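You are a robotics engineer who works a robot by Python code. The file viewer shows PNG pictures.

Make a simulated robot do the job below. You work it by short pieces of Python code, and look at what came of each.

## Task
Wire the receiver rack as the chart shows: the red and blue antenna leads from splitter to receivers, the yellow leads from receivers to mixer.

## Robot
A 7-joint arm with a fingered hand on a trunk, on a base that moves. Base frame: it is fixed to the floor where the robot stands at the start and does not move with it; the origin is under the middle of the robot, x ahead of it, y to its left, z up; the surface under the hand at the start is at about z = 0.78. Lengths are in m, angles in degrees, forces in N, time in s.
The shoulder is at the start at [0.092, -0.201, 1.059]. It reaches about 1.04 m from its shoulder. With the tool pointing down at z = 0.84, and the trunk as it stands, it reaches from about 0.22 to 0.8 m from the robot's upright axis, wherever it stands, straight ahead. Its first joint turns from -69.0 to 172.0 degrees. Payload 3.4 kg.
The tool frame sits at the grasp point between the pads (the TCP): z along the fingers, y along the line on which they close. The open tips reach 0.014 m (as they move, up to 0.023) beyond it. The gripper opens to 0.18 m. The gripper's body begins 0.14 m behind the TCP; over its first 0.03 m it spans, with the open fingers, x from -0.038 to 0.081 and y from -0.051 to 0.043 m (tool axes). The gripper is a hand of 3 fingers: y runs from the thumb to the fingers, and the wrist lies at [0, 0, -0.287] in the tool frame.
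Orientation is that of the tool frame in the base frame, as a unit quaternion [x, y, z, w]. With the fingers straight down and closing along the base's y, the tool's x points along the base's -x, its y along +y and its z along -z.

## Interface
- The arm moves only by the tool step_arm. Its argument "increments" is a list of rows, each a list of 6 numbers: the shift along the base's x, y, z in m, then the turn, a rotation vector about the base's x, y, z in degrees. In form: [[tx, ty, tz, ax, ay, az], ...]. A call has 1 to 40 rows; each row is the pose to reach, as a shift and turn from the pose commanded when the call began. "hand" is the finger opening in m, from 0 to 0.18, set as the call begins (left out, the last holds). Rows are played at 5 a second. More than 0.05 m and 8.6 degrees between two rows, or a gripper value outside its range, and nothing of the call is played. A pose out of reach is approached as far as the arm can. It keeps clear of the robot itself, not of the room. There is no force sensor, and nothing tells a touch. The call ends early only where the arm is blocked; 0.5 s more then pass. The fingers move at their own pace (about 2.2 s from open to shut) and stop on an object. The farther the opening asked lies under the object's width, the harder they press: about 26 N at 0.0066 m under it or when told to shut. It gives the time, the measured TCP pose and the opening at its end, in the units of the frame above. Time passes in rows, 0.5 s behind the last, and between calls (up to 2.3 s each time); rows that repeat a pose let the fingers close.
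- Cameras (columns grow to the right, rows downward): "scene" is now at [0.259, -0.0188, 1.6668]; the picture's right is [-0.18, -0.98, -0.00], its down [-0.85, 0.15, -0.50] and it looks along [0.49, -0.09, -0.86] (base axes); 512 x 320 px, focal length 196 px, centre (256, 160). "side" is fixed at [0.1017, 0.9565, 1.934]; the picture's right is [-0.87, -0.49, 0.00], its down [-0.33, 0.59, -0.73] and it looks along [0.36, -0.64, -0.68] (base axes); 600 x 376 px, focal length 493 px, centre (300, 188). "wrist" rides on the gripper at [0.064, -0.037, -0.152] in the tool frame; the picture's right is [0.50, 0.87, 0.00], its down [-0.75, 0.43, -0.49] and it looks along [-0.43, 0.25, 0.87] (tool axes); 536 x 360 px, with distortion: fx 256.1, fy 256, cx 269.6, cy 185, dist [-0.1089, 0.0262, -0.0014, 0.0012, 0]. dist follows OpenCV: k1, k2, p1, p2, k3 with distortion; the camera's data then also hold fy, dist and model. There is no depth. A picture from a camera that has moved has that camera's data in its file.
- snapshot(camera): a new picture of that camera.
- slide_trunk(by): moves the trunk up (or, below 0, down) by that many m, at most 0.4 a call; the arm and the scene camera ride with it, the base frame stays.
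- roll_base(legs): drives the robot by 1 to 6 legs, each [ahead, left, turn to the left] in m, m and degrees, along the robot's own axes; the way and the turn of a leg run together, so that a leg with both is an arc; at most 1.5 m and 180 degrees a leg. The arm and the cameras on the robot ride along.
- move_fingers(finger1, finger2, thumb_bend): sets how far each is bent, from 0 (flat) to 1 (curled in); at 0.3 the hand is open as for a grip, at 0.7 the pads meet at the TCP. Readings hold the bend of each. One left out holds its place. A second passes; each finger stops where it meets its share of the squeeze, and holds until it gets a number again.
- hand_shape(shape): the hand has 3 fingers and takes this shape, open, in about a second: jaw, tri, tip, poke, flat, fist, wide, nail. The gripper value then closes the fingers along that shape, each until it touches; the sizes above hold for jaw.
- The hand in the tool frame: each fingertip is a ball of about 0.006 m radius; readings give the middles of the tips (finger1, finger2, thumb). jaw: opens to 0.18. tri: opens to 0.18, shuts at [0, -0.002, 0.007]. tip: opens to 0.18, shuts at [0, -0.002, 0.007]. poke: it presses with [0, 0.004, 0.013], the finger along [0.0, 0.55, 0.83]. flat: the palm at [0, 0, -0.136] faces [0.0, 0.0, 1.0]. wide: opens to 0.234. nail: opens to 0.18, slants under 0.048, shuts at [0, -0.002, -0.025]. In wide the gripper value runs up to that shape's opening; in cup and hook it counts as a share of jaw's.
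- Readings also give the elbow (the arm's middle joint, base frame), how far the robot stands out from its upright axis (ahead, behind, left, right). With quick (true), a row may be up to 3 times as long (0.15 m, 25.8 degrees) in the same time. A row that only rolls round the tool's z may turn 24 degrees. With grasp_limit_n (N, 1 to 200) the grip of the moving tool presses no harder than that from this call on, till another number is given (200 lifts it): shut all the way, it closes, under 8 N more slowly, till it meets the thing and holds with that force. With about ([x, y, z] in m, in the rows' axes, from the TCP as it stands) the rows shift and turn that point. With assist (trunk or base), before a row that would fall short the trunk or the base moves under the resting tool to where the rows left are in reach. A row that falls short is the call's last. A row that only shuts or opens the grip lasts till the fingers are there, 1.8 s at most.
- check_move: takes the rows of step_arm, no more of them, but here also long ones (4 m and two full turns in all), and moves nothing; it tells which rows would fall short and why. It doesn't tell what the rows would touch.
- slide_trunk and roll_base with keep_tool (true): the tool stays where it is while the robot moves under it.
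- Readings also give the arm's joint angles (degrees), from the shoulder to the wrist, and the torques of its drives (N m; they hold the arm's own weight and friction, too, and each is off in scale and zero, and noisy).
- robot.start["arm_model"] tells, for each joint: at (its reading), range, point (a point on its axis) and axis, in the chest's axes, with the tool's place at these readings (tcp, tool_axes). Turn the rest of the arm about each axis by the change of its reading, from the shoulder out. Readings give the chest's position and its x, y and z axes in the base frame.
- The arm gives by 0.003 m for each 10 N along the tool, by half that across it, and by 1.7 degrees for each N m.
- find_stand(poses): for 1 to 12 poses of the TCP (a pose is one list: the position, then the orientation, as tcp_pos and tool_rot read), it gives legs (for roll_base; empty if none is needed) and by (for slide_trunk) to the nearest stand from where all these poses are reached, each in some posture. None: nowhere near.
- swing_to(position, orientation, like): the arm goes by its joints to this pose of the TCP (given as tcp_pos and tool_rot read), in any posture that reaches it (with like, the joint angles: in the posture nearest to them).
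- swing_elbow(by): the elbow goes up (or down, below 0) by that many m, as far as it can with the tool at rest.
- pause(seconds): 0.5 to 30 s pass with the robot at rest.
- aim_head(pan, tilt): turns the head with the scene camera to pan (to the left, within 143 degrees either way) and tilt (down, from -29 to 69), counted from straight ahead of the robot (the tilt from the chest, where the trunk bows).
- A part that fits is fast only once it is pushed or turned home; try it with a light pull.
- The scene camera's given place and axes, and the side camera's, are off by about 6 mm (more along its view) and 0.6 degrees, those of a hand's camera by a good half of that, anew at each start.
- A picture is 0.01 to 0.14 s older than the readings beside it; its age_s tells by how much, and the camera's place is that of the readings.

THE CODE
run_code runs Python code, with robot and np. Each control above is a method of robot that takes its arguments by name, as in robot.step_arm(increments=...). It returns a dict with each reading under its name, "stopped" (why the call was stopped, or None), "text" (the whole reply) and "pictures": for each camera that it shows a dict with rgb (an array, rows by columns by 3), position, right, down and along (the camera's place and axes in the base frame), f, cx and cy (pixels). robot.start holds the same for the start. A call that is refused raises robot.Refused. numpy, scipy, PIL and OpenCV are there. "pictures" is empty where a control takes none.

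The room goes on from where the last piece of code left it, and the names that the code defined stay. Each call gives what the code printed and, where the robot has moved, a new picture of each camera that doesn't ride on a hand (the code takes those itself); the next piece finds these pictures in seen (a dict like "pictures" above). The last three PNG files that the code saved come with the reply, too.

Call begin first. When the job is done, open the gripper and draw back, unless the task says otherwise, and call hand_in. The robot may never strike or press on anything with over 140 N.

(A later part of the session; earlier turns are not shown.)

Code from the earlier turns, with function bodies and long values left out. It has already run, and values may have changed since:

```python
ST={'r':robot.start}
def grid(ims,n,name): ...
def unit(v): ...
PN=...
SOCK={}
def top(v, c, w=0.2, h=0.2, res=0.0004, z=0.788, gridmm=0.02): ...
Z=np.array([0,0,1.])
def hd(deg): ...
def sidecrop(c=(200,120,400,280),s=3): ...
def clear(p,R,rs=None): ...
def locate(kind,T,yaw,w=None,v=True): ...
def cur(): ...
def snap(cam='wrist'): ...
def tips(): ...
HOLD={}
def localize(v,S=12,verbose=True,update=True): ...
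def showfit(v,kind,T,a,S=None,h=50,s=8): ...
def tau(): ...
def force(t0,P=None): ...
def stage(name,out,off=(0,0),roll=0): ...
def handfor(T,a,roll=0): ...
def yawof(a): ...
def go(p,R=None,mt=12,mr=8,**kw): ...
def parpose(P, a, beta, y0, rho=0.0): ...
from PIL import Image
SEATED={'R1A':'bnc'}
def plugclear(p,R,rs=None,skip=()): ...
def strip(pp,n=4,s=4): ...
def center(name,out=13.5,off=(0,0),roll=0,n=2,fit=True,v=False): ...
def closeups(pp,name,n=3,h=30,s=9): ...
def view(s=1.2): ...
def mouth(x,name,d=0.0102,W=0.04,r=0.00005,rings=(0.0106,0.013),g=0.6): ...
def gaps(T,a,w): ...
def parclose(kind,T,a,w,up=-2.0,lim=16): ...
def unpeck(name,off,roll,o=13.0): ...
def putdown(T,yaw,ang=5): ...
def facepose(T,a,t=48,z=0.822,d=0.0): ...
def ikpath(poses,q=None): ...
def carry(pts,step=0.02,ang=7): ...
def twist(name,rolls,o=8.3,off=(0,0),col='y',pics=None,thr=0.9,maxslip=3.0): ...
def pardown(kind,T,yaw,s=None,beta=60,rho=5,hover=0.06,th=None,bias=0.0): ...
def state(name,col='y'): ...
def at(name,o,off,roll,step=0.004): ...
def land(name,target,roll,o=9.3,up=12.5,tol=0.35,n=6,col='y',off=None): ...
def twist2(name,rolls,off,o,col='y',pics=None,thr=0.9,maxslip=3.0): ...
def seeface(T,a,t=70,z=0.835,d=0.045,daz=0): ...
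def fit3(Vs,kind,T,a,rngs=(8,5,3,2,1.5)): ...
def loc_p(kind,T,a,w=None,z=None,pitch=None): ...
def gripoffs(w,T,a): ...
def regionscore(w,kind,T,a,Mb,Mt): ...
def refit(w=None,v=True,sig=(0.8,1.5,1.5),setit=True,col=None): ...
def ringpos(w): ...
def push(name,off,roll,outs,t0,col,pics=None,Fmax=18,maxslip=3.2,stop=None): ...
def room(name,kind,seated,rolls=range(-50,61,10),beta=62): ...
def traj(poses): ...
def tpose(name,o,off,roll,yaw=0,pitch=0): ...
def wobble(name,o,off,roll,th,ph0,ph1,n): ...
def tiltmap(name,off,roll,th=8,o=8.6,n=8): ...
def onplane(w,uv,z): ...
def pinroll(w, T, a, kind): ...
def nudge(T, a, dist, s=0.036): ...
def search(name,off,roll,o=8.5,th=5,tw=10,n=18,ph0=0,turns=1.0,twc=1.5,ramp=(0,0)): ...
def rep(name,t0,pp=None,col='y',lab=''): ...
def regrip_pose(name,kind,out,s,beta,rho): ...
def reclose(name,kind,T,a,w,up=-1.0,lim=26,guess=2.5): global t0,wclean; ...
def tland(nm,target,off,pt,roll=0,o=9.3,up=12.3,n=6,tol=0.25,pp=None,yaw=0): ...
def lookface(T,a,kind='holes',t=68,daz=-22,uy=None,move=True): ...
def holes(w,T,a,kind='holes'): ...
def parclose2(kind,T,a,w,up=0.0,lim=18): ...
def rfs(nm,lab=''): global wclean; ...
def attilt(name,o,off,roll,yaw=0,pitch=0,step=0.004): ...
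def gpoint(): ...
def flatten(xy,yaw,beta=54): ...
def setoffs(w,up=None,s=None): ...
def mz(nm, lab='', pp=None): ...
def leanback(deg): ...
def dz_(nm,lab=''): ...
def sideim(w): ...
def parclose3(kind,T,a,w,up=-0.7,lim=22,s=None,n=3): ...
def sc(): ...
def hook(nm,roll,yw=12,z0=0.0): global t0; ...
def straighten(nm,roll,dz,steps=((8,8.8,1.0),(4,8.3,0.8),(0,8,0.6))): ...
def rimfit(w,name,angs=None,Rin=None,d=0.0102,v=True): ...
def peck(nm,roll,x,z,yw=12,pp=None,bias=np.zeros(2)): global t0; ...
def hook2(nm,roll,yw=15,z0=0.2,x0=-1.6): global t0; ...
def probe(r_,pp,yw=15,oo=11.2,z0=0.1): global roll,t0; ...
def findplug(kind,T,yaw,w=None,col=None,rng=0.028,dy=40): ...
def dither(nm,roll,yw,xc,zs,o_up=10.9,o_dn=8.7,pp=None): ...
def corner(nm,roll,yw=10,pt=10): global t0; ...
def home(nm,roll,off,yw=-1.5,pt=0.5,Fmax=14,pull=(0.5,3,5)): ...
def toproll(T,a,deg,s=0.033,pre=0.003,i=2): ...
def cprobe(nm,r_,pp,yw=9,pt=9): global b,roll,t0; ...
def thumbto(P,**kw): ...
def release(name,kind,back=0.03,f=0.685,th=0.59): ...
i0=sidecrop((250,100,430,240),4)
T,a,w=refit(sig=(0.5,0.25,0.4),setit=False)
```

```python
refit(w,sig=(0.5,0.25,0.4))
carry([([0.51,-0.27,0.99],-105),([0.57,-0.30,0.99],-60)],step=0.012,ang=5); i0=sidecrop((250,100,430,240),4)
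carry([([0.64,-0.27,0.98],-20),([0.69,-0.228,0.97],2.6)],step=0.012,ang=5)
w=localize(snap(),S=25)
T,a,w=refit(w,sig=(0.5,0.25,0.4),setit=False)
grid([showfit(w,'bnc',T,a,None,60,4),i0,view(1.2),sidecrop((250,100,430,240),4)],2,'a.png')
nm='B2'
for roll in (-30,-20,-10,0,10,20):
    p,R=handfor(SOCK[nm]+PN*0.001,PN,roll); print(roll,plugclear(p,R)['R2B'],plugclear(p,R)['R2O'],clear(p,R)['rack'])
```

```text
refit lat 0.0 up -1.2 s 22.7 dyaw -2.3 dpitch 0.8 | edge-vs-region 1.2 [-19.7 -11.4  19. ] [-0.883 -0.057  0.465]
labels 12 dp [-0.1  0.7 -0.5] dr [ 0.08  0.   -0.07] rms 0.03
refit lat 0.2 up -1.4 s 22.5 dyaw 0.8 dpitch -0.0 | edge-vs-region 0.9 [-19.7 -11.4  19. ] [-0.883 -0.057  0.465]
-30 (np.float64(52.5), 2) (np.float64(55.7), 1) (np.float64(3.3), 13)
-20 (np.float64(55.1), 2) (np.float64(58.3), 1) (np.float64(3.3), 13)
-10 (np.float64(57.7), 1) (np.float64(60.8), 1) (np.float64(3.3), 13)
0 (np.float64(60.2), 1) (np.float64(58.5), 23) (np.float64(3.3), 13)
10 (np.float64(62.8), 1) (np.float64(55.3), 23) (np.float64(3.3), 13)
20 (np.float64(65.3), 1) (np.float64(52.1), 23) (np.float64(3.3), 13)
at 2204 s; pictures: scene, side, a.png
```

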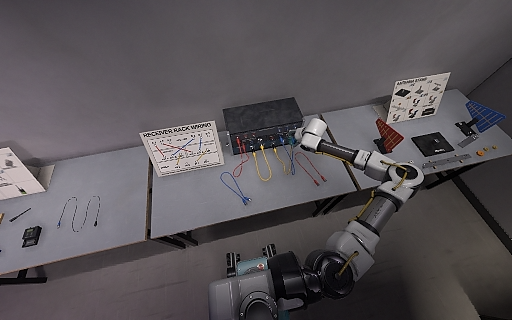

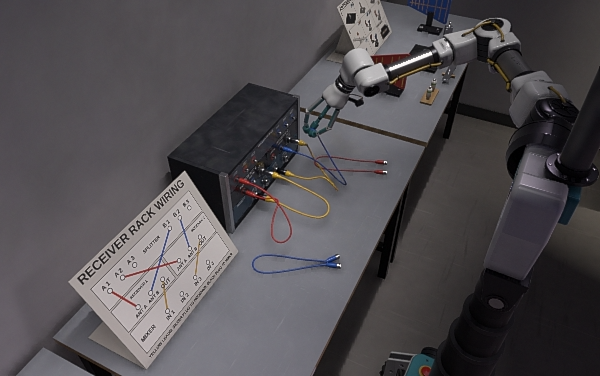

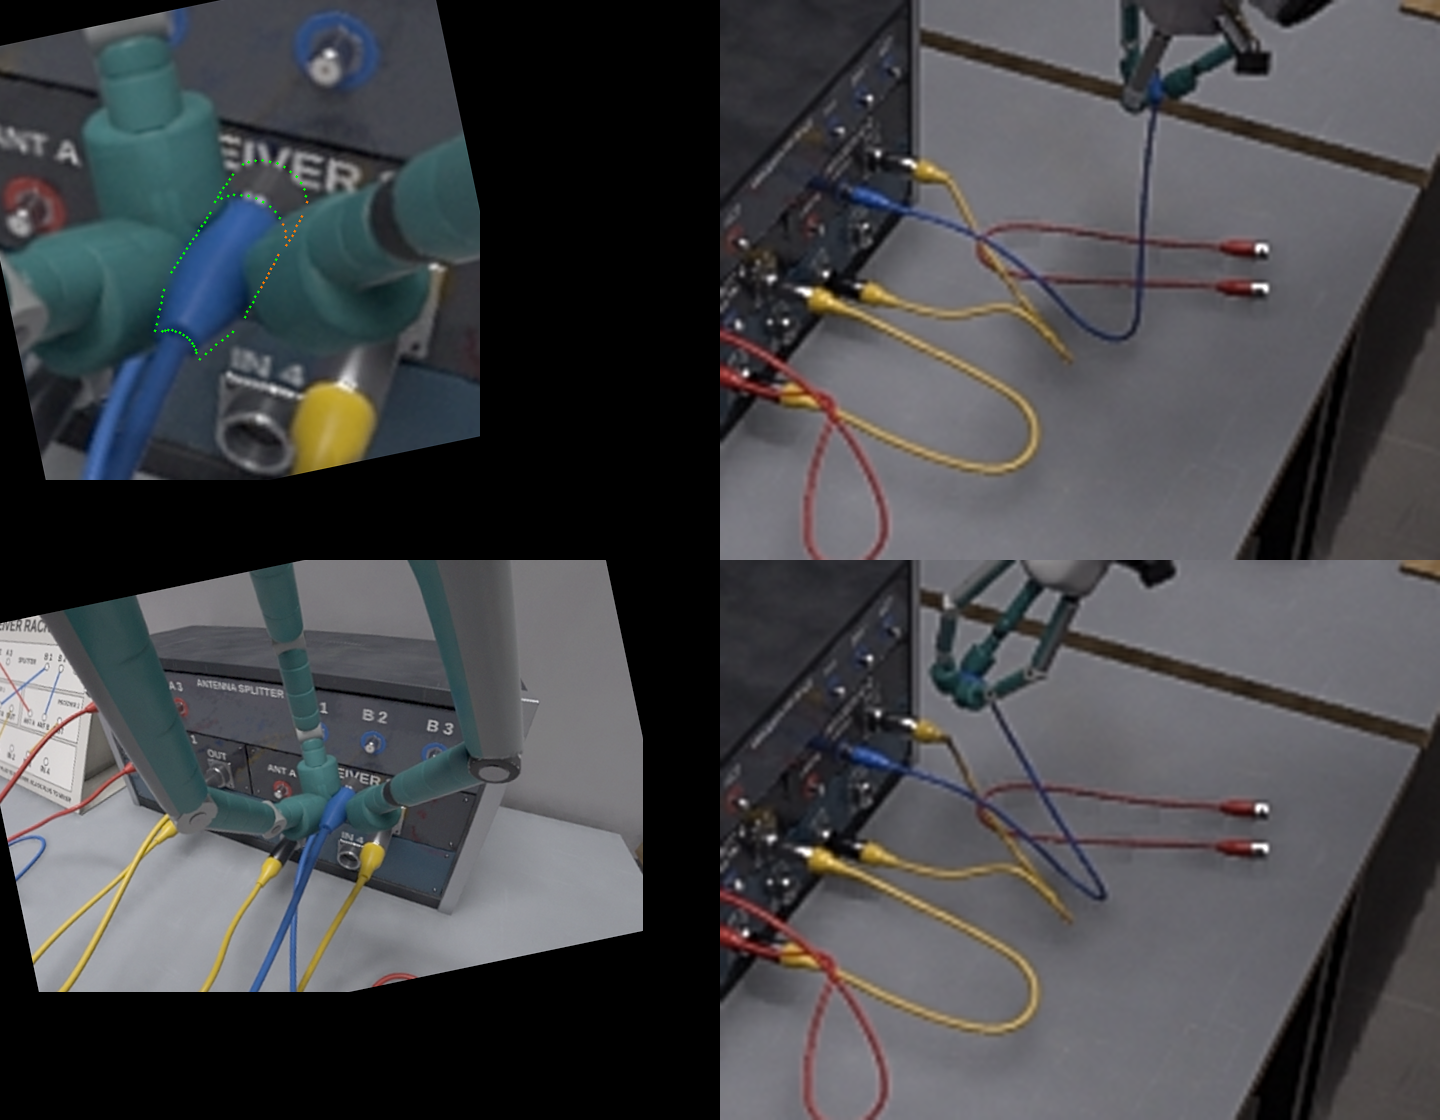

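```python
roll=0
w=stage(nm,28,roll=roll); T,a,w=refit(w,sig=(0.5,0.25,0.4),setit=False); i0=showfit(w,'bnc',T,a,SOCK[nm],60,6); Ta=(w['R'].inv().apply(T-w['tcp']),w['R'].inv().apply(a)); print((Ta[0]*1000).round(1),Ta[1].round(3))
w=stage(nm,20,roll=roll); T,a,w=refit(w,sig=(0.5,0.25,0.4),setit=False); i1=showfit(w,'bnc',T,a,SOCK[nm],60,6); Tb=(w['R'].inv().apply(T-w['tcp']),w['R'].inv().apply(a)); print((Tb[0]*1000).round(1),Tb[1].round(3))
grid([i0,i1],2,'a.png')
```

```text
refit lat 0.5 up -1.2 s 23.0 dyaw 2.8 dpitch 1.2 | edge-vs-region 1.0 [-19.7 -11.4  19. ] [-0.883 -0.057  0.465]
[-20.2 -13.   18.5] [-0.891 -0.104  0.441]
refit lat 0.4 up -1.4 s 22.6 dyaw 2.0 dpitch -0.5 | edge-vs-region 0.8 [-19.7 -11.4  19. ] [-0.883 -0.057  0.465]
[-19.4 -12.6  19.2] [-0.878 -0.092  0.47 ]
at 2207 s; pictures: scene, side, a.png
```

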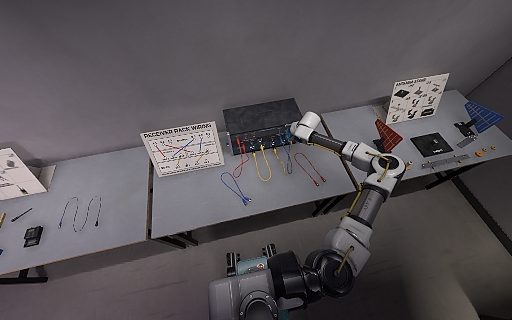

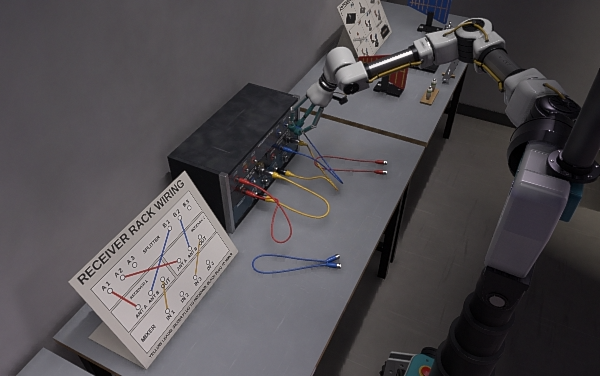

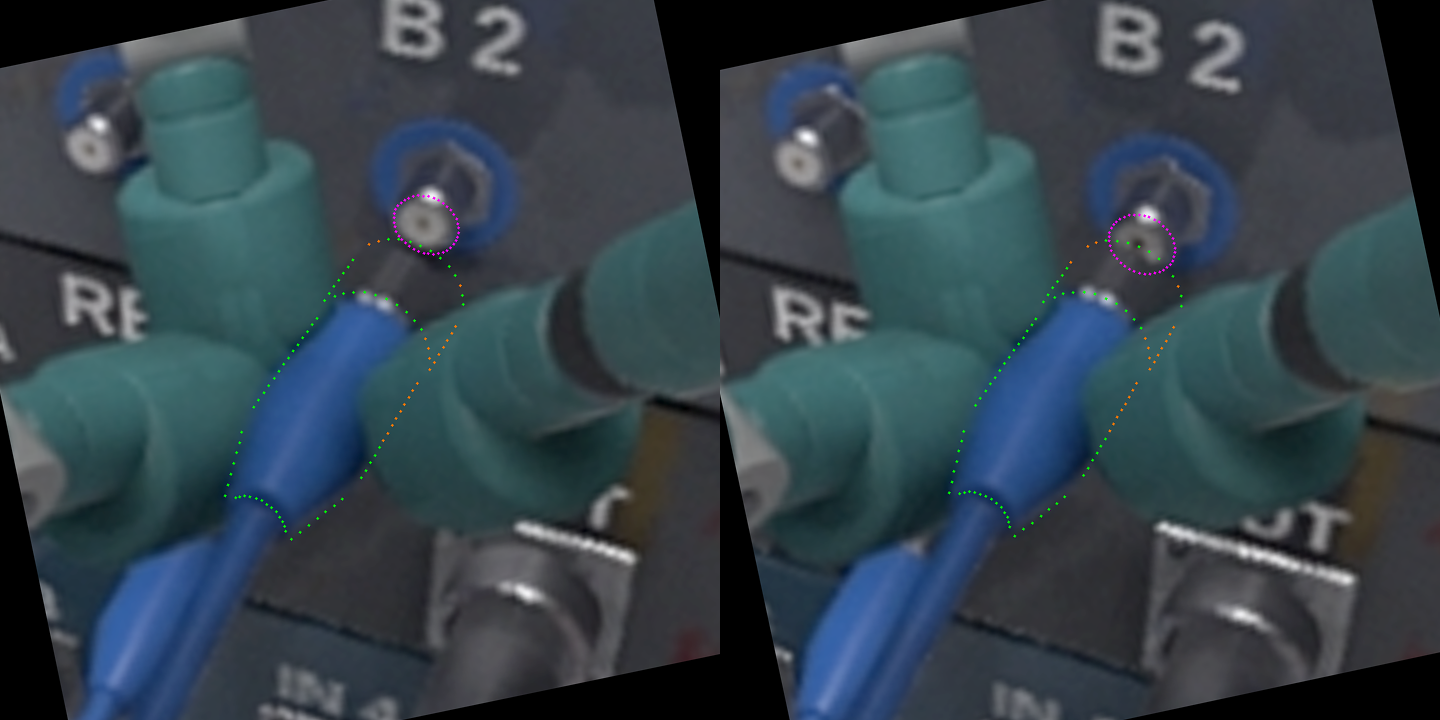

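```python
print(tips())
HOLD['T']=(Ta[0]+Tb[0])/2; HOLD['a']=unit(Ta[1]+Tb[1])
w=center(nm,14.5,roll=roll,fit=False); wclean=w
T,a,w=refit(w,sig=(0.5,0.25,0.4),setit=False); print((w['R'].inv().apply(T-w['tcp'])*1000).round(1))
t0=tau()
off,w,h,sl,ok=land(nm,[0,0],roll,o=10.5,up=13,tol=.55,col='b'); print(ok,force(t0).round(1))
pp=[w]; t0=tau()
log=push(nm,off,roll,[8,5.5,3],t0,'b',pics=pp,Fmax=7); print(tips())
grid([showfit(w,'bnc',w['tcp']+w['R'].apply(HOLD['T']),w['R'].apply(HOLD['a']),SOCK[nm],45,4) for w in pp],4,'a.png')
```

```text
[[2.6, 0.1, 8.1], [-3.5, 0.2, 9.1], [0.0, -20.2, 6.2]]
refit lat 0.7 up -1.3 s 23.1 dyaw 1.0 dpitch 0.3 | edge-vs-region 0.6 [-19.8 -12.8  18.9] [-0.885 -0.098  0.456]
[-20.1 -13.5  18.9]
land off [0. 0.] hand [10.9 -0.5  1.2] slip [0.  0.1]
land off [ 0.4 -0.8] hand [11.7  0.6  0.1] slip [0.  0.1]
land off [-0.  -0.9] hand [11.  -0.7 -0.4] slip [0.1 0.1]
land off [ 0.5 -0.6] hand [10.9  0.5  0.3] slip [0.  0.1]
True [ 0.4 -0.2 -0. ]
cmd 8.0 F [ 0.6  0.1 -0.1] hand [9.6 0.8 0.7] slip [ 0.1 -0.1] out 9.7
cmd 5.5 F [ 1.8 -0.3  0.6] hand [7.7 0.7 0.8] slip [0.7 0.4] out 8.3
cmd 3.0 F [ 4.4  0.1 -0.5] hand [6.1 0.8 0.4] slip [0.7 0.7] out 6.8
[[2.6, 0.1, 8.1], [-3.3, 0.9, 8.4], [0.4, -19.4, 4.1]]
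at 2216 s; pictures: scene, side, a.png
```

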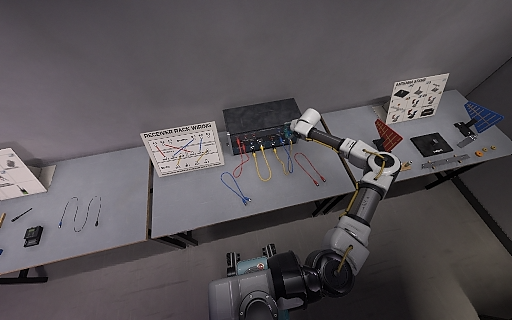

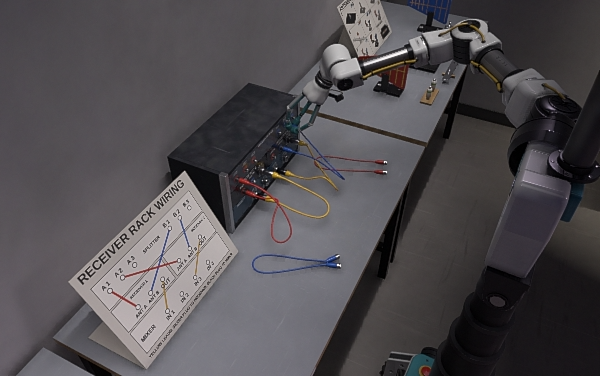

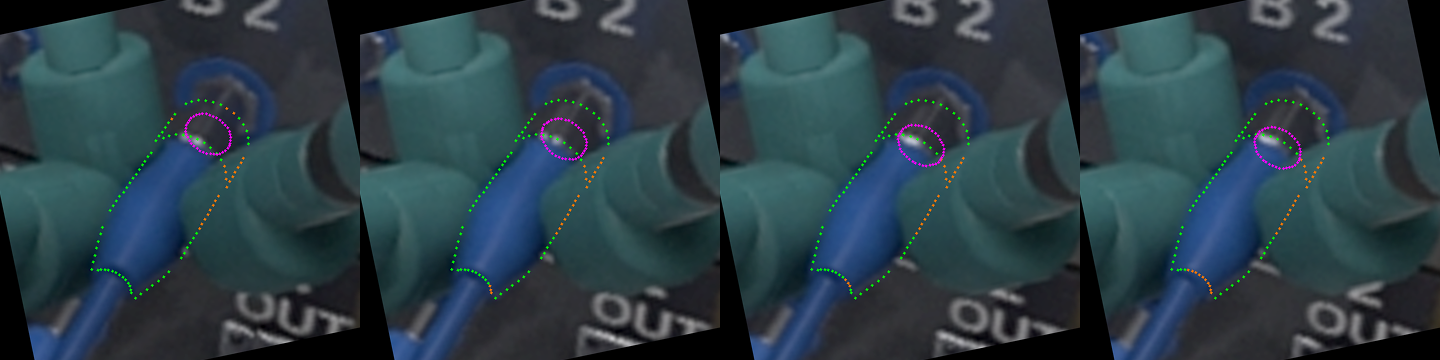

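```python
pp=[]
log=push(nm,off,roll,[0.5,-2,-4,-6,-8],t0,'b',pics=pp,Fmax=13); print(tips())
grid([showfit(w,'bnc',w['tcp']+w['R'].apply(HOLD['T']),w['R'].apply(HOLD['a']),SOCK[nm],50,4) for w in pp],3,'c.png')
```

```text
cmd 0.5 F [ 7.8  0.3 -1. ] hand [4.6 1.3 0.7] slip [0.8 0.8] out 5.4
cmd -2.0 F [11.2  0.9 -1.1] hand [2.9 1.7 0.5] slip [1.8 0.7] out 4.8
cmd -4.0 F [7.1 0.6 0.4] hand [0.3 1.6 0.3] slip [1.9 0.6] out 2.1
cmd -6.0 F [ 9.8  0.6 -0.5] hand [-1.1  1.3  0.5] slip [1.8 0.8] out 0.8
cmd -8.0 F [11.4  0.5 -0.9] hand [-1.5  1.3  0.1] slip [2.5 0.8] out 0.9
[[3.8, 1.2, 8.2], [-2.2, 1.2, 8.2], [0.4, -19.4, 4.1]]
at 2219 s; pictures: scene, side, c.png
```

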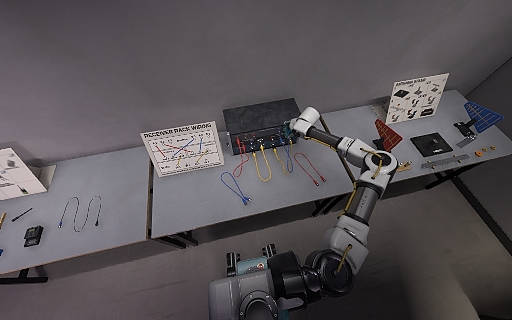

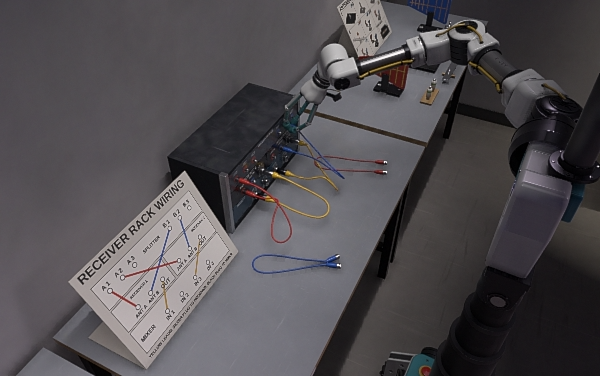

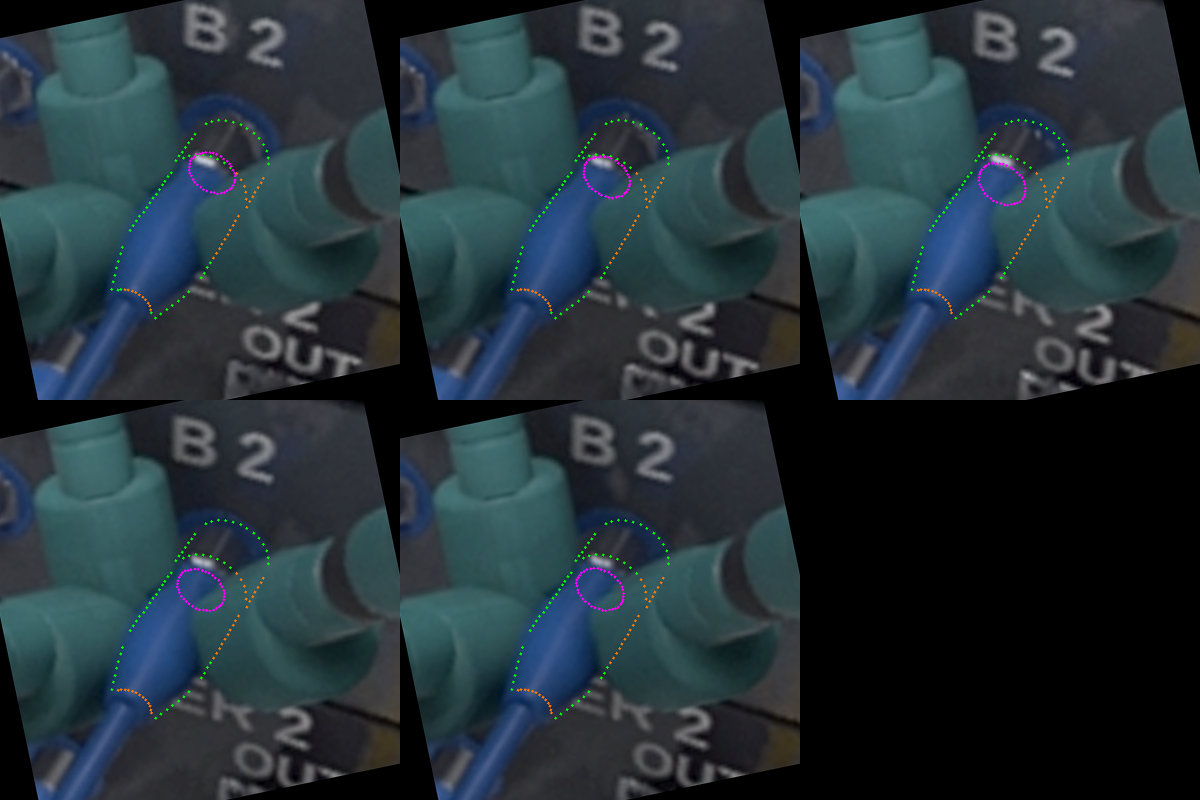

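```python
log=push(nm,off,roll,[-9.5,-3,0,2],t0,'b',Fmax=20,maxslip=5,stop=lambda o,out,F:F<-3.5 or out>2.5)
log=push(nm,off,roll,[-3.5,-7.5,-1.0],t0,'b',Fmax=20,maxslip=5)
w=release(nm,'bnc')
def seatview(w,nm,os=((-1,0),(0,3),(1.5,3))):
    ims=[]
    for o,pt in os:
        a=unit(PN+Z*np.radians(pt)); M=SOCK[nm]-PN*0.009; T=M+a*(0.009-o/1000); ims.append(showfit(w,'bnc',T,a,None,40,6))
    grid(ims,len(os),'b.png')
seatview(w,nm)
```

```text
cmd -9.5 F [15.7  1.2 -1.2] hand [-3.4  0.6 -0.6] slip [2.5 1.3] out -0.9
cmd -3.0 F [4.6 0.7 0.8] hand [-1.   1.2  0.3] slip [2.4 1.3] out 1.4
cmd 0.0 F [-2.1  0.7  2.3] hand [-0.2  0.9  0.5] slip [1.3 0.9] out 1.1
cmd 2.0 F [-5.1  0.7  1.4] hand [0.4 0.8 0.7] slip [1.3 0.6] out 1.7
cmd -3.5 F [ 3.4  1.6 -1.1] hand [-0.4  1.   0.6] slip [1.4 0.8] out 0.9
cmd -7.5 F [ 9.8  1.5 -1.9] hand [-1.3  1.1  0.5] slip [2.5 0.9] out 1.2
cmd -1.0 F [ 0.8  0.8 -0.2] hand [-0.4  1.   0.7] slip [1.4 0.8] out 1.0
bend [0.68, 0.68, 0.59] tips mm [[9.1, 4.6, 8.5], [-8.7, 6.0, 6.6], [0.2, -30.6, 7.0]] gap 0.0228 
B2 depth-fit out -2.7 yaw -2.8 pitch 7.8 e 0.29
at 2228 s; pictures: scene, side, b.png
```

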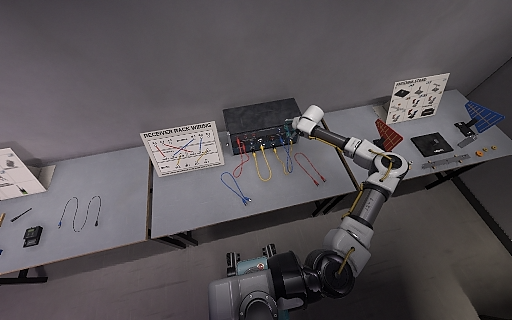

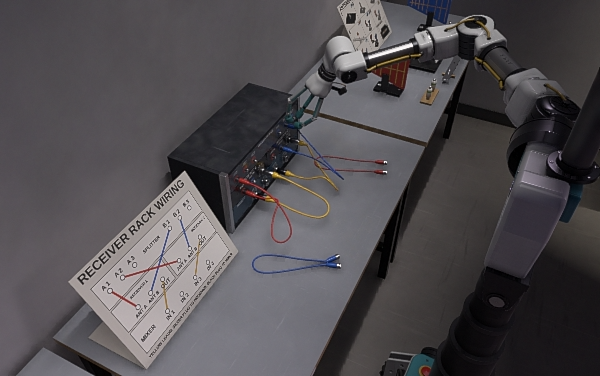

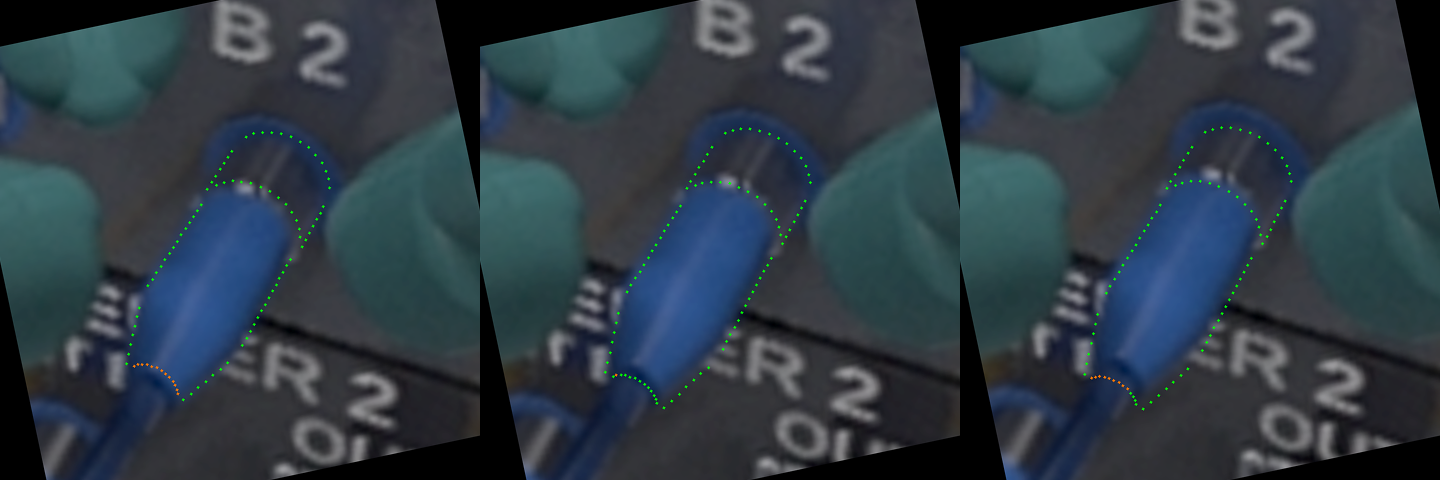

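```python
p,R=cur(); go(p+np.array([-0.05,-0.01,0.04]),R,step=0.015,v=False)
go(*parpose([0.60,-0.30,1.02],hd(-45),65,0.0125,5),step=0.025,v=False)
go(*parpose([0.50,-0.36,0.95],hd(-105),65,0.0125,5),step=0.025,v=False)
go(*parpose([0.49,-0.35,0.88],hd(-160),65,0.0125,5),step=0.025,v=False)
HOLD['col']='r'
w=snap(); Image.fromarray(top(w,(0.52,-0.36),0.3,0.3,0.0004)).save('a.png'); print(ST['r']['joint angles'])
Image.fromarray(sidecrop((250,100,430,240),5)).save('c.png')
room('R2A','bnc',list(SEATED.keys()),rolls=range(-40,21,5))
```

```text
[85.9, 58.8, -107.5, 90.9, 88.2, -93.9, 104.5]
R2A after ['R1A', 'A1', 'IN1', 'R1O', 'IN3', 'R2O', 'R2B', 'B2'] -40:15 -35:20 -30:24 -25:24 -20:22 -15:20 -10:18 -5:17 0:15 5:14 10:11 15:8 20:4
at 2237 s; pictures: scene, side, a.png, c.png
```

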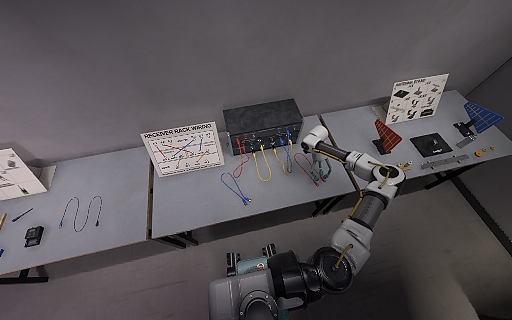

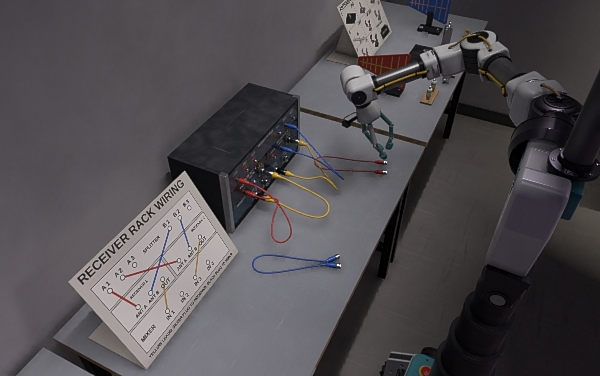

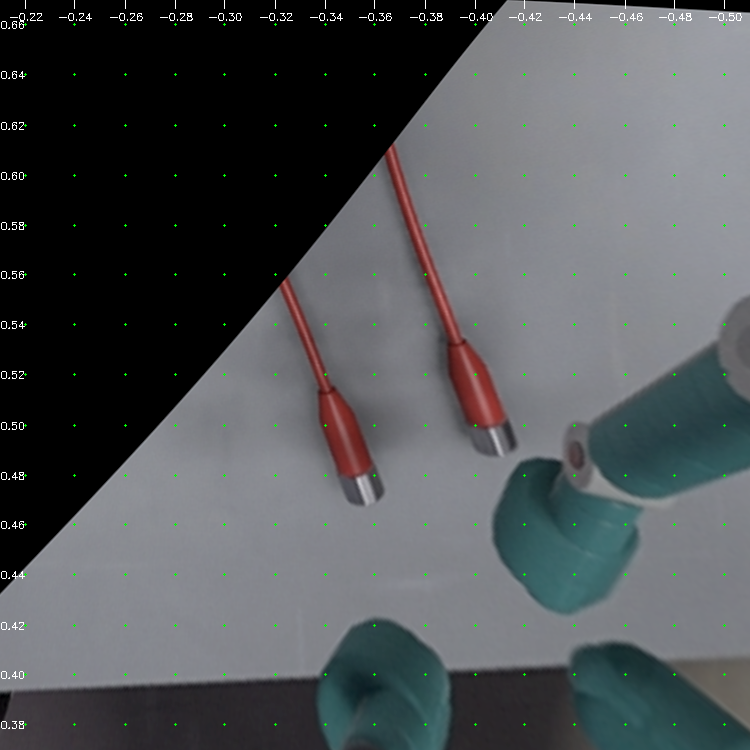

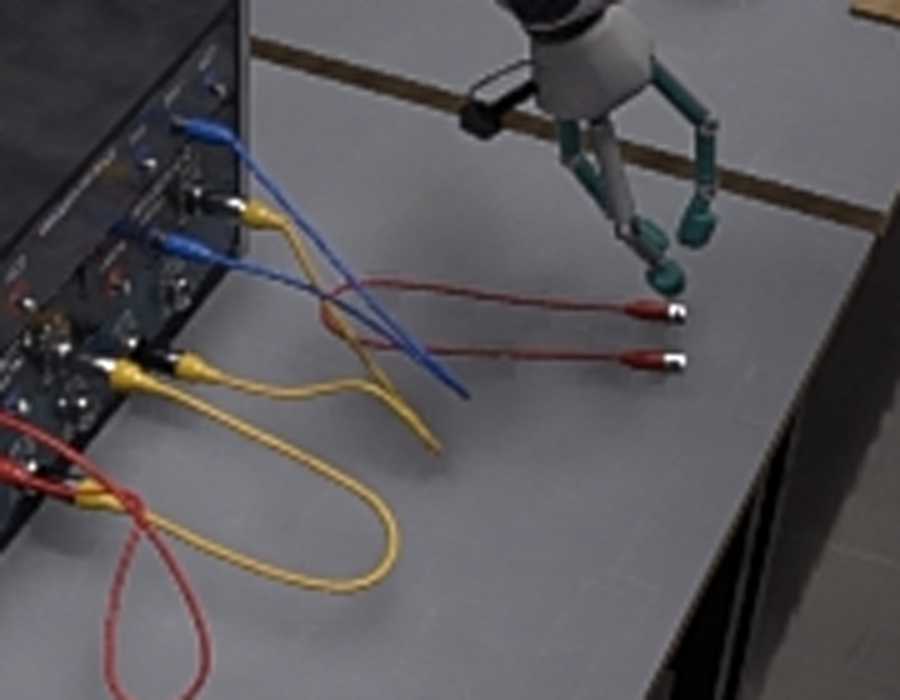

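```python
T,a,w=locate('bnc',[0.473,-0.356],-160,w=w)
T,a,w=pardown('bnc',T,yawof(a),beta=62,rho=4,s=0.025)
Image.fromarray(showfit(w,'bnc',T,a,None,70,5)).save('a.png')
```

```text
bnc tip [ 0.4729 -0.3559  0.7875] yaw -159.8 e 0.15
bend [0.7, 0.7, 0.58] tips mm [[6.7, 3.6, 7.1], [-5.3, 3.6, 7.6], [-1.1, -32.9, 7.8]] gap 0.0222 
bnc tip [ 0.4726 -0.355   0.7875] yaw -160.1 e 0.21
bnc tip [ 0.4716 -0.3558  0.7875] yaw -159.4 e 0.22
touch at dz 0.0 F -2.1 [ True False False] [[5.7, 3.3, 8.3], [-5.3, 3.6, 7.6], [-1.1, -32.9, 7.8]]
bnc tip [ 0.4728 -0.3555  0.7875] yaw -160.1 e 0.24
tips rel. plug (s,right,up): [[29.0, -16.0, 1.0], [18.4, -16.3, 5.1], [23.3, 19.9, -0.1]]
at 2245 s; pictures: scene, side, a.png
```

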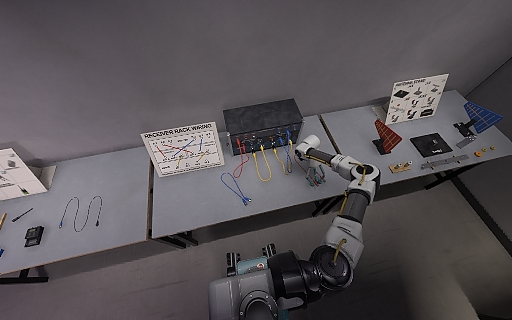

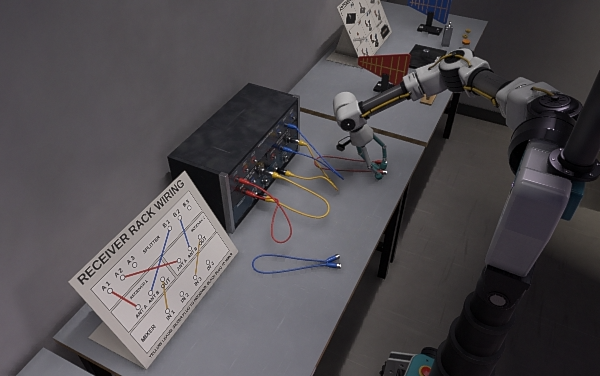

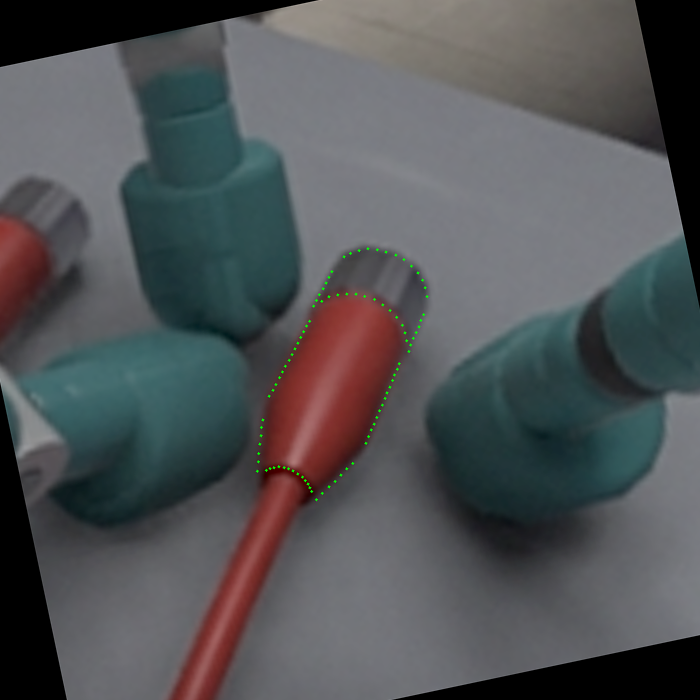

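```python
T,a,w=parclose3('bnc',T,a,w,up=-0.3,lim=20,s=24.7,n=2)
Image.fromarray(showfit(w,'bnc',T,a,None,60,6)).save('a.png'); wpick=w; H0=(HOLD['T'].copy(),HOLD['a'].copy())
```

```text
tips rel. plug (s,right,up): [[29.0, -16.0, 1.0], [18.4, -16.3, 5.1], [23.3, 19.9, -0.1]]
shift right 4.1 up -1.2 fwd -1.2
tips rel. plug (s,right,up): [[28.7, -13.1, -0.8], [18.0, -13.2, 4.0], [23.9, 23.7, -1.0]]
shift right 1.1 up 0.0 fwd -1.1
tips rel. plug (s,right,up): [[28.8, -12.8, -1.4], [18.3, -12.7, 4.0], [22.9, 22.9, -1.0]]
[[3.8, 0.8, 6.7], [-3.7, 1.3, 7.7], [0.5, -19.8, 6.4]]
bnc tip [ 0.4725 -0.3533  0.7875] yaw -161.9 e 0.50
moved right -0.5
tips rel. plug (s,right,up): [[29.4, -10.0, 0.3], [22.3, -10.7, 3.0], [25.7, 10.5, 0.7]]
hold table [-21.9 -10.5  19.9] [-0.884 -0.044  0.466] offs [-0.  -1.2 25.8]
refit lat -0.3 up -1.2 s 25.8 dyaw -0.8 dpitch 1.0 | edge-vs-region 1.1 [-22.2  -9.8  19.5] [-0.892 -0.029  0.451]
at 2251 s; pictures: scene, side, a.png
```

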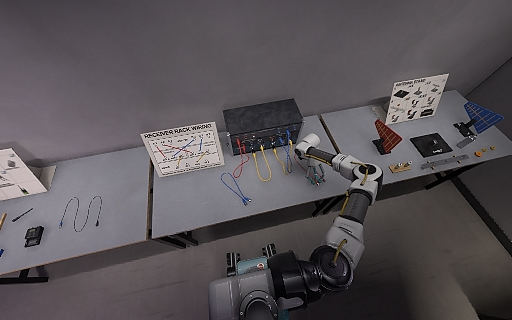

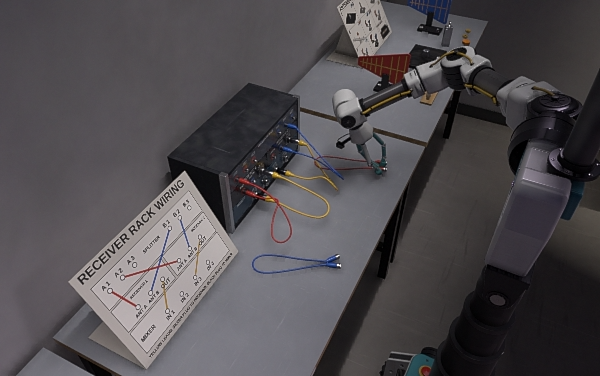

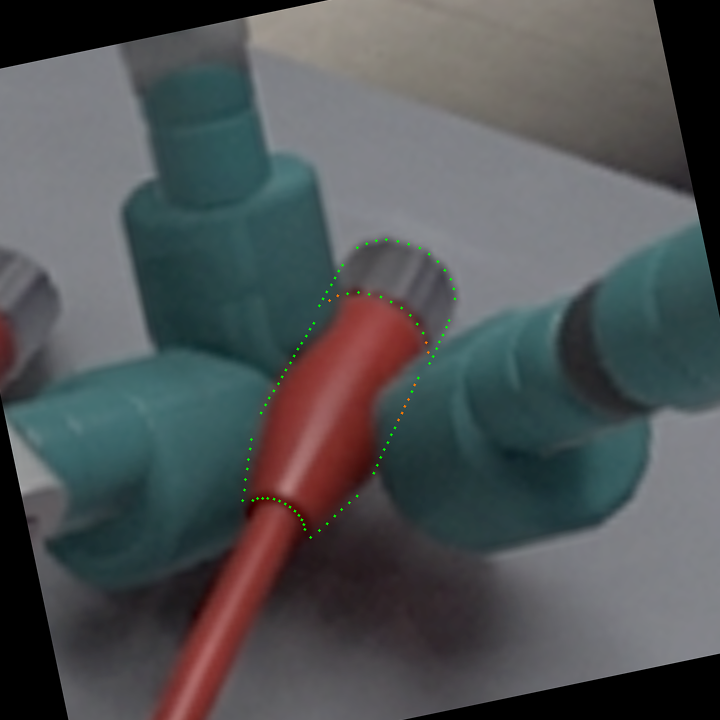

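```python
carry([([0.53,-0.335,0.88],-158),([0.55,-0.32,0.97],-140)],step=0.012,ang=5); i0=sidecrop((250,100,430,240),4)
carry([([0.54,-0.27,1.01],-100)],step=0.012,ang=5)
T,a,w=refit(sig=(0.5,0.25,0.4),setit=False)
grid([showfit(w,'bnc',T,a,None,60,4),i0,view(1.2),sidecrop((250,100,430,240),4)],2,'a.png')
```

```text
refit lat -0.4 up -1.2 s 25.8 dyaw 0.3 dpitch 2.2 | edge-vs-region 1.6 [-22.2  -9.8  19.5] [-0.892 -0.029  0.451]
at 2258 s; pictures: scene, side, a.png
```

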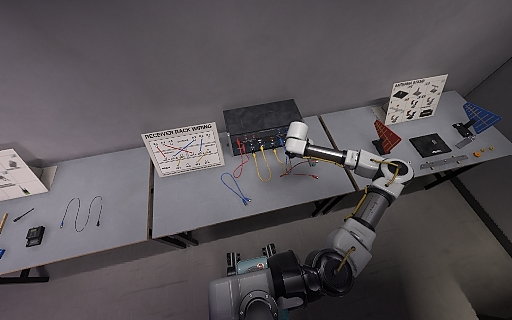

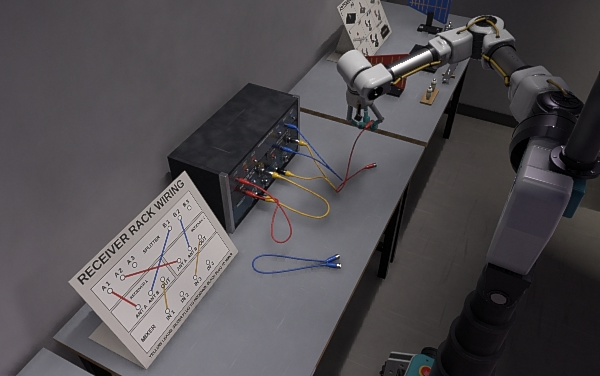

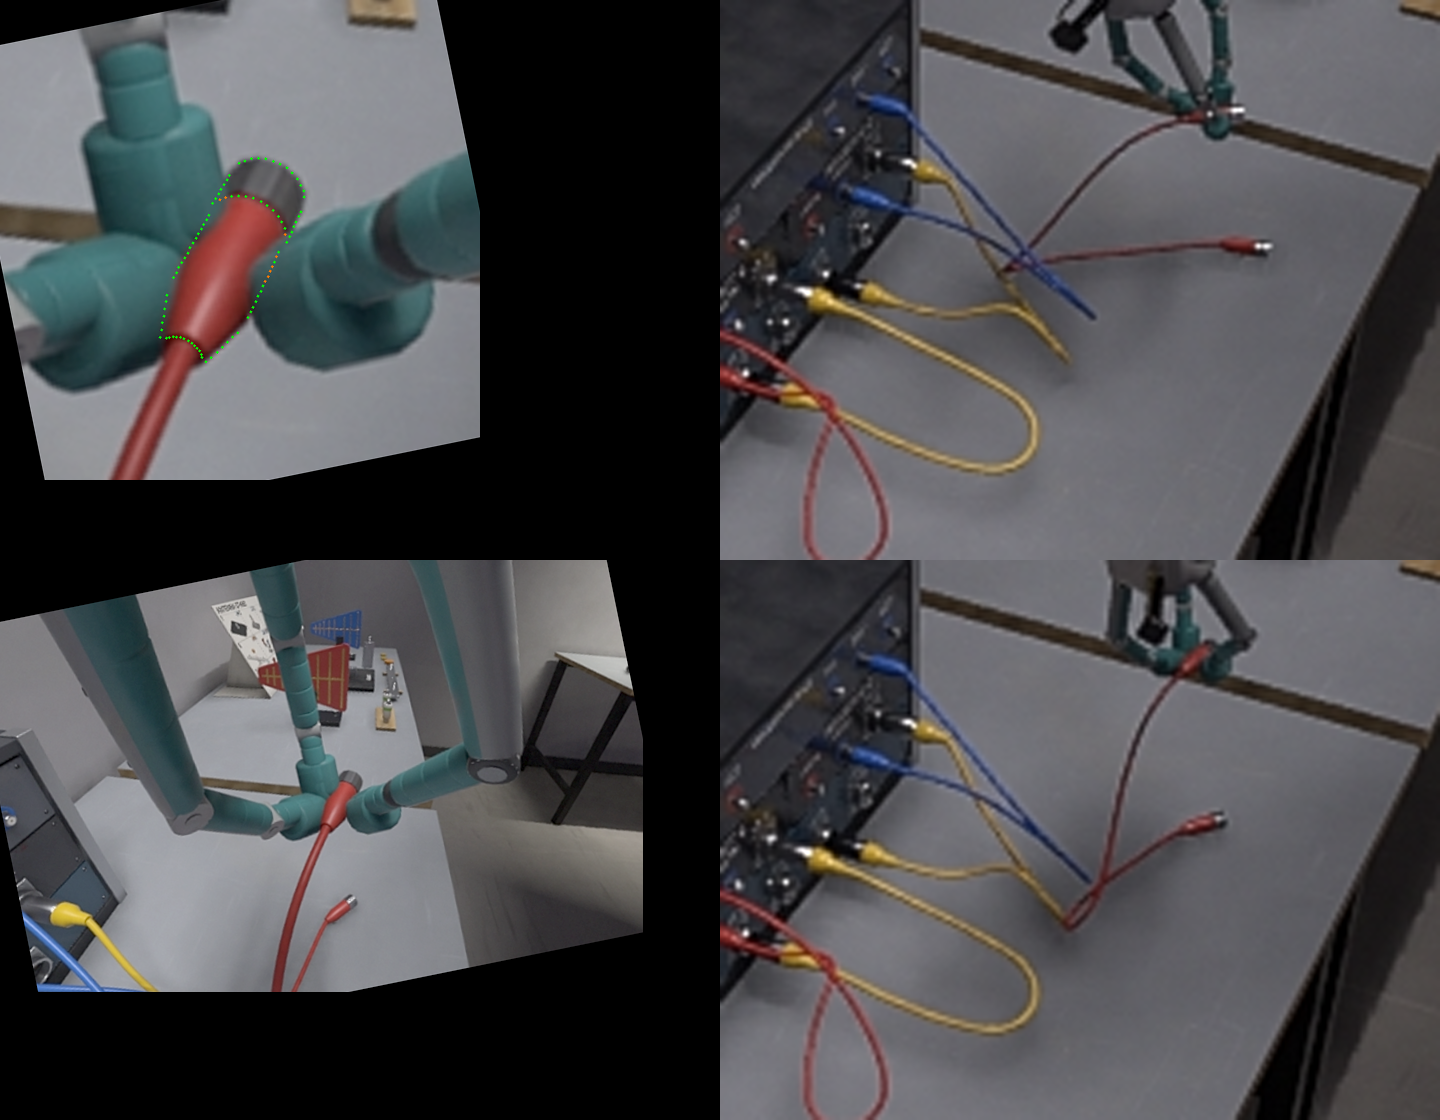

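```python
carry([([0.51,-0.21,1.01],-85),([0.51,-0.14,1.0],-55)],step=0.012,ang=5); i0=sidecrop((250,100,430,240),4)
carry([([0.56,-0.11,0.98],-20)],step=0.012,ang=5)
T,a,w=refit(sig=(0.5,0.25,0.4),setit=False)
grid([showfit(w,'bnc',T,a,None,60,4),i0,view(1.2),sidecrop((250,100,430,240),4)],2,'a.png')
```

```text
refit lat -0.5 up -1.2 s 25.8 dyaw 0.6 dpitch 3.9 | edge-vs-region 0.8 [-22.2  -9.8  19.5] [-0.892 -0.029  0.451]
at 2264 s; pictures: scene, side, a.png
```

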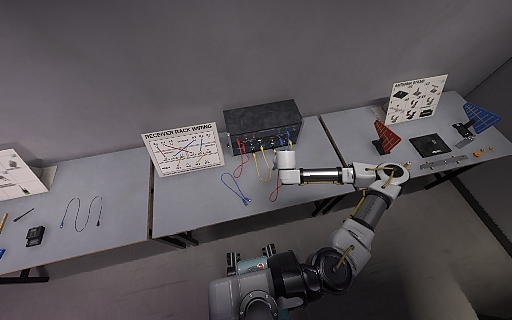

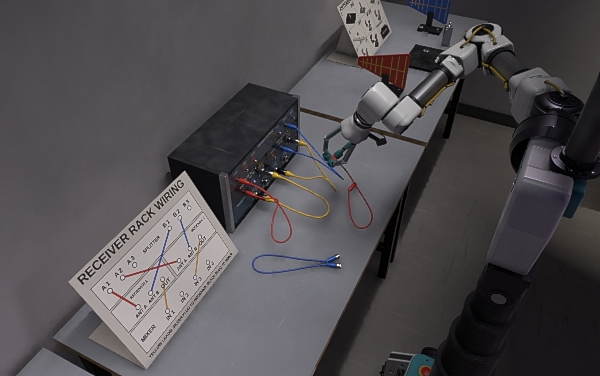

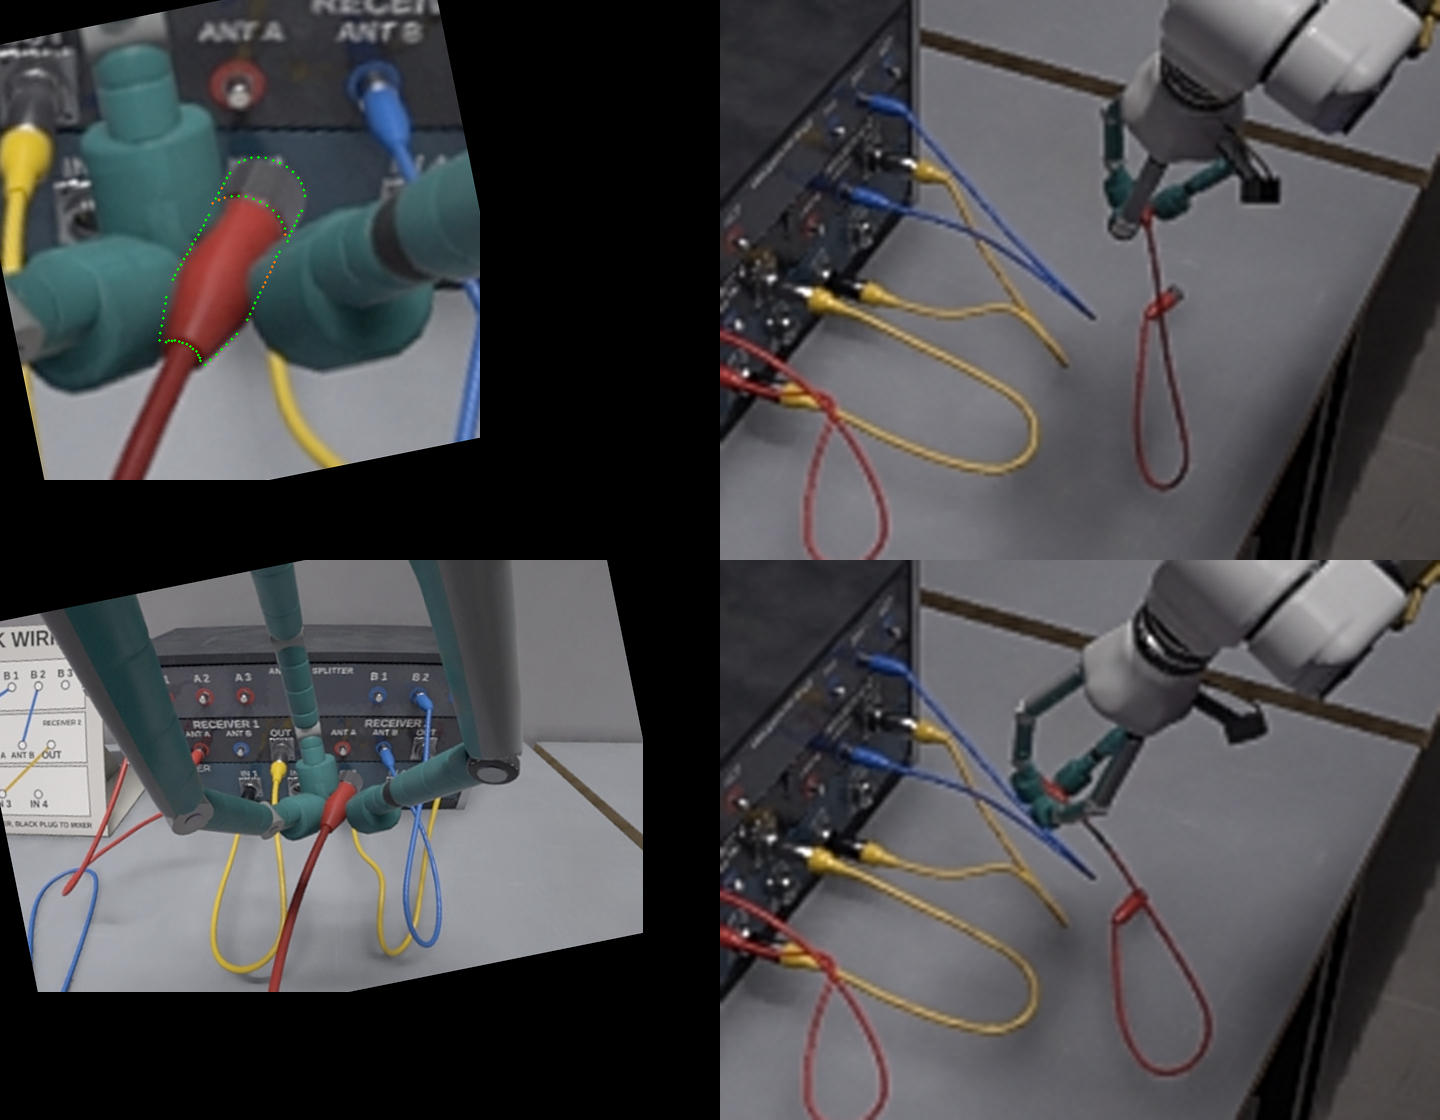

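```python
refit(w,sig=(0.5,0.25,0.4))
nm='R2A'; roll=-18
carry([([0.63,-0.12,0.945],0)],step=0.012,ang=5); i0=sidecrop((250,100,430,240),4)
w=localize(snap(),S=25)
p,R=handfor(SOCK[nm]-PN*0.06+Z*0.02,PN,roll); print(plugclear(p,R),clear(p,R)); go(p,R,step=0.01,ang=4,v=False)
w=localize(snap(),S=25)
T,a,w=refit(w,sig=(0.5,0.25,0.4),setit=False)
p,R=handfor(SOCK[nm]+PN*0.001,PN,roll); print(plugclear(p,R),clear(p,R))
grid([showfit(w,'bnc',T,a,None,60,4),i0,view(1.2),sidecrop((250,100,430,240),4)],2,'a.png')
```

```text
refit lat -0.5 up -1.2 s 25.8 dyaw 0.6 dpitch 3.9 | edge-vs-region 0.8 [-23.   -9.9  18. ] [-0.92  -0.035  0.39 ]
labels 21 dp [ 0.4  0.5 -0.8] dr [ 0.1  -0.1   0.01] rms 0.04
{'R1A': (np.float64(151.2), 15), 'A1': (np.float64(154.2), 17), 'IN1': (np.float64(123.5), 13), 'R1O': (np.float64(46.5), 13), 'IN3': (np.float64(68.7), 1), 'R2O': (np.float64(78.4), 24), 'R2B': (np.float64(47.5), 23), 'B2': (np.float64(69.1), 25)} {'table': (np.float64(116.2), 1), 'rack': (np.float64(64.4), 14), 'chart': np.float64(298.6)}
labels 17 dp [ 0.2  0.3 -0.1] dr [-0.04  0.05 -0.1 ] rms 0.05
refit lat -0.1 up -1.1 s 26.1 dyaw -2.1 dpitch -0.9 | edge-vs-region 0.9 [-23.   -9.9  18. ] [-0.92  -0.035  0.39 ]
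{'R1A': (np.float64(140.1), 17), 'A1': (np.float64(141.3), 33), 'IN1': (np.float64(108.6), 2), 'R1O': (np.float64(35.5), 4), 'IN3': (np.float64(45.0), 1), 'R2O': (np.float64(70.9), 24), 'R2B': (np.float64(19.9), 24), 'B2': (np.float64(44.9), 28)} {'table': (np.float64(96.2), 1), 'rack': (np.float64(3.4), 14), 'chart': np.float64(278.5)}
at 2269 s; pictures: scene, side, a.png
```

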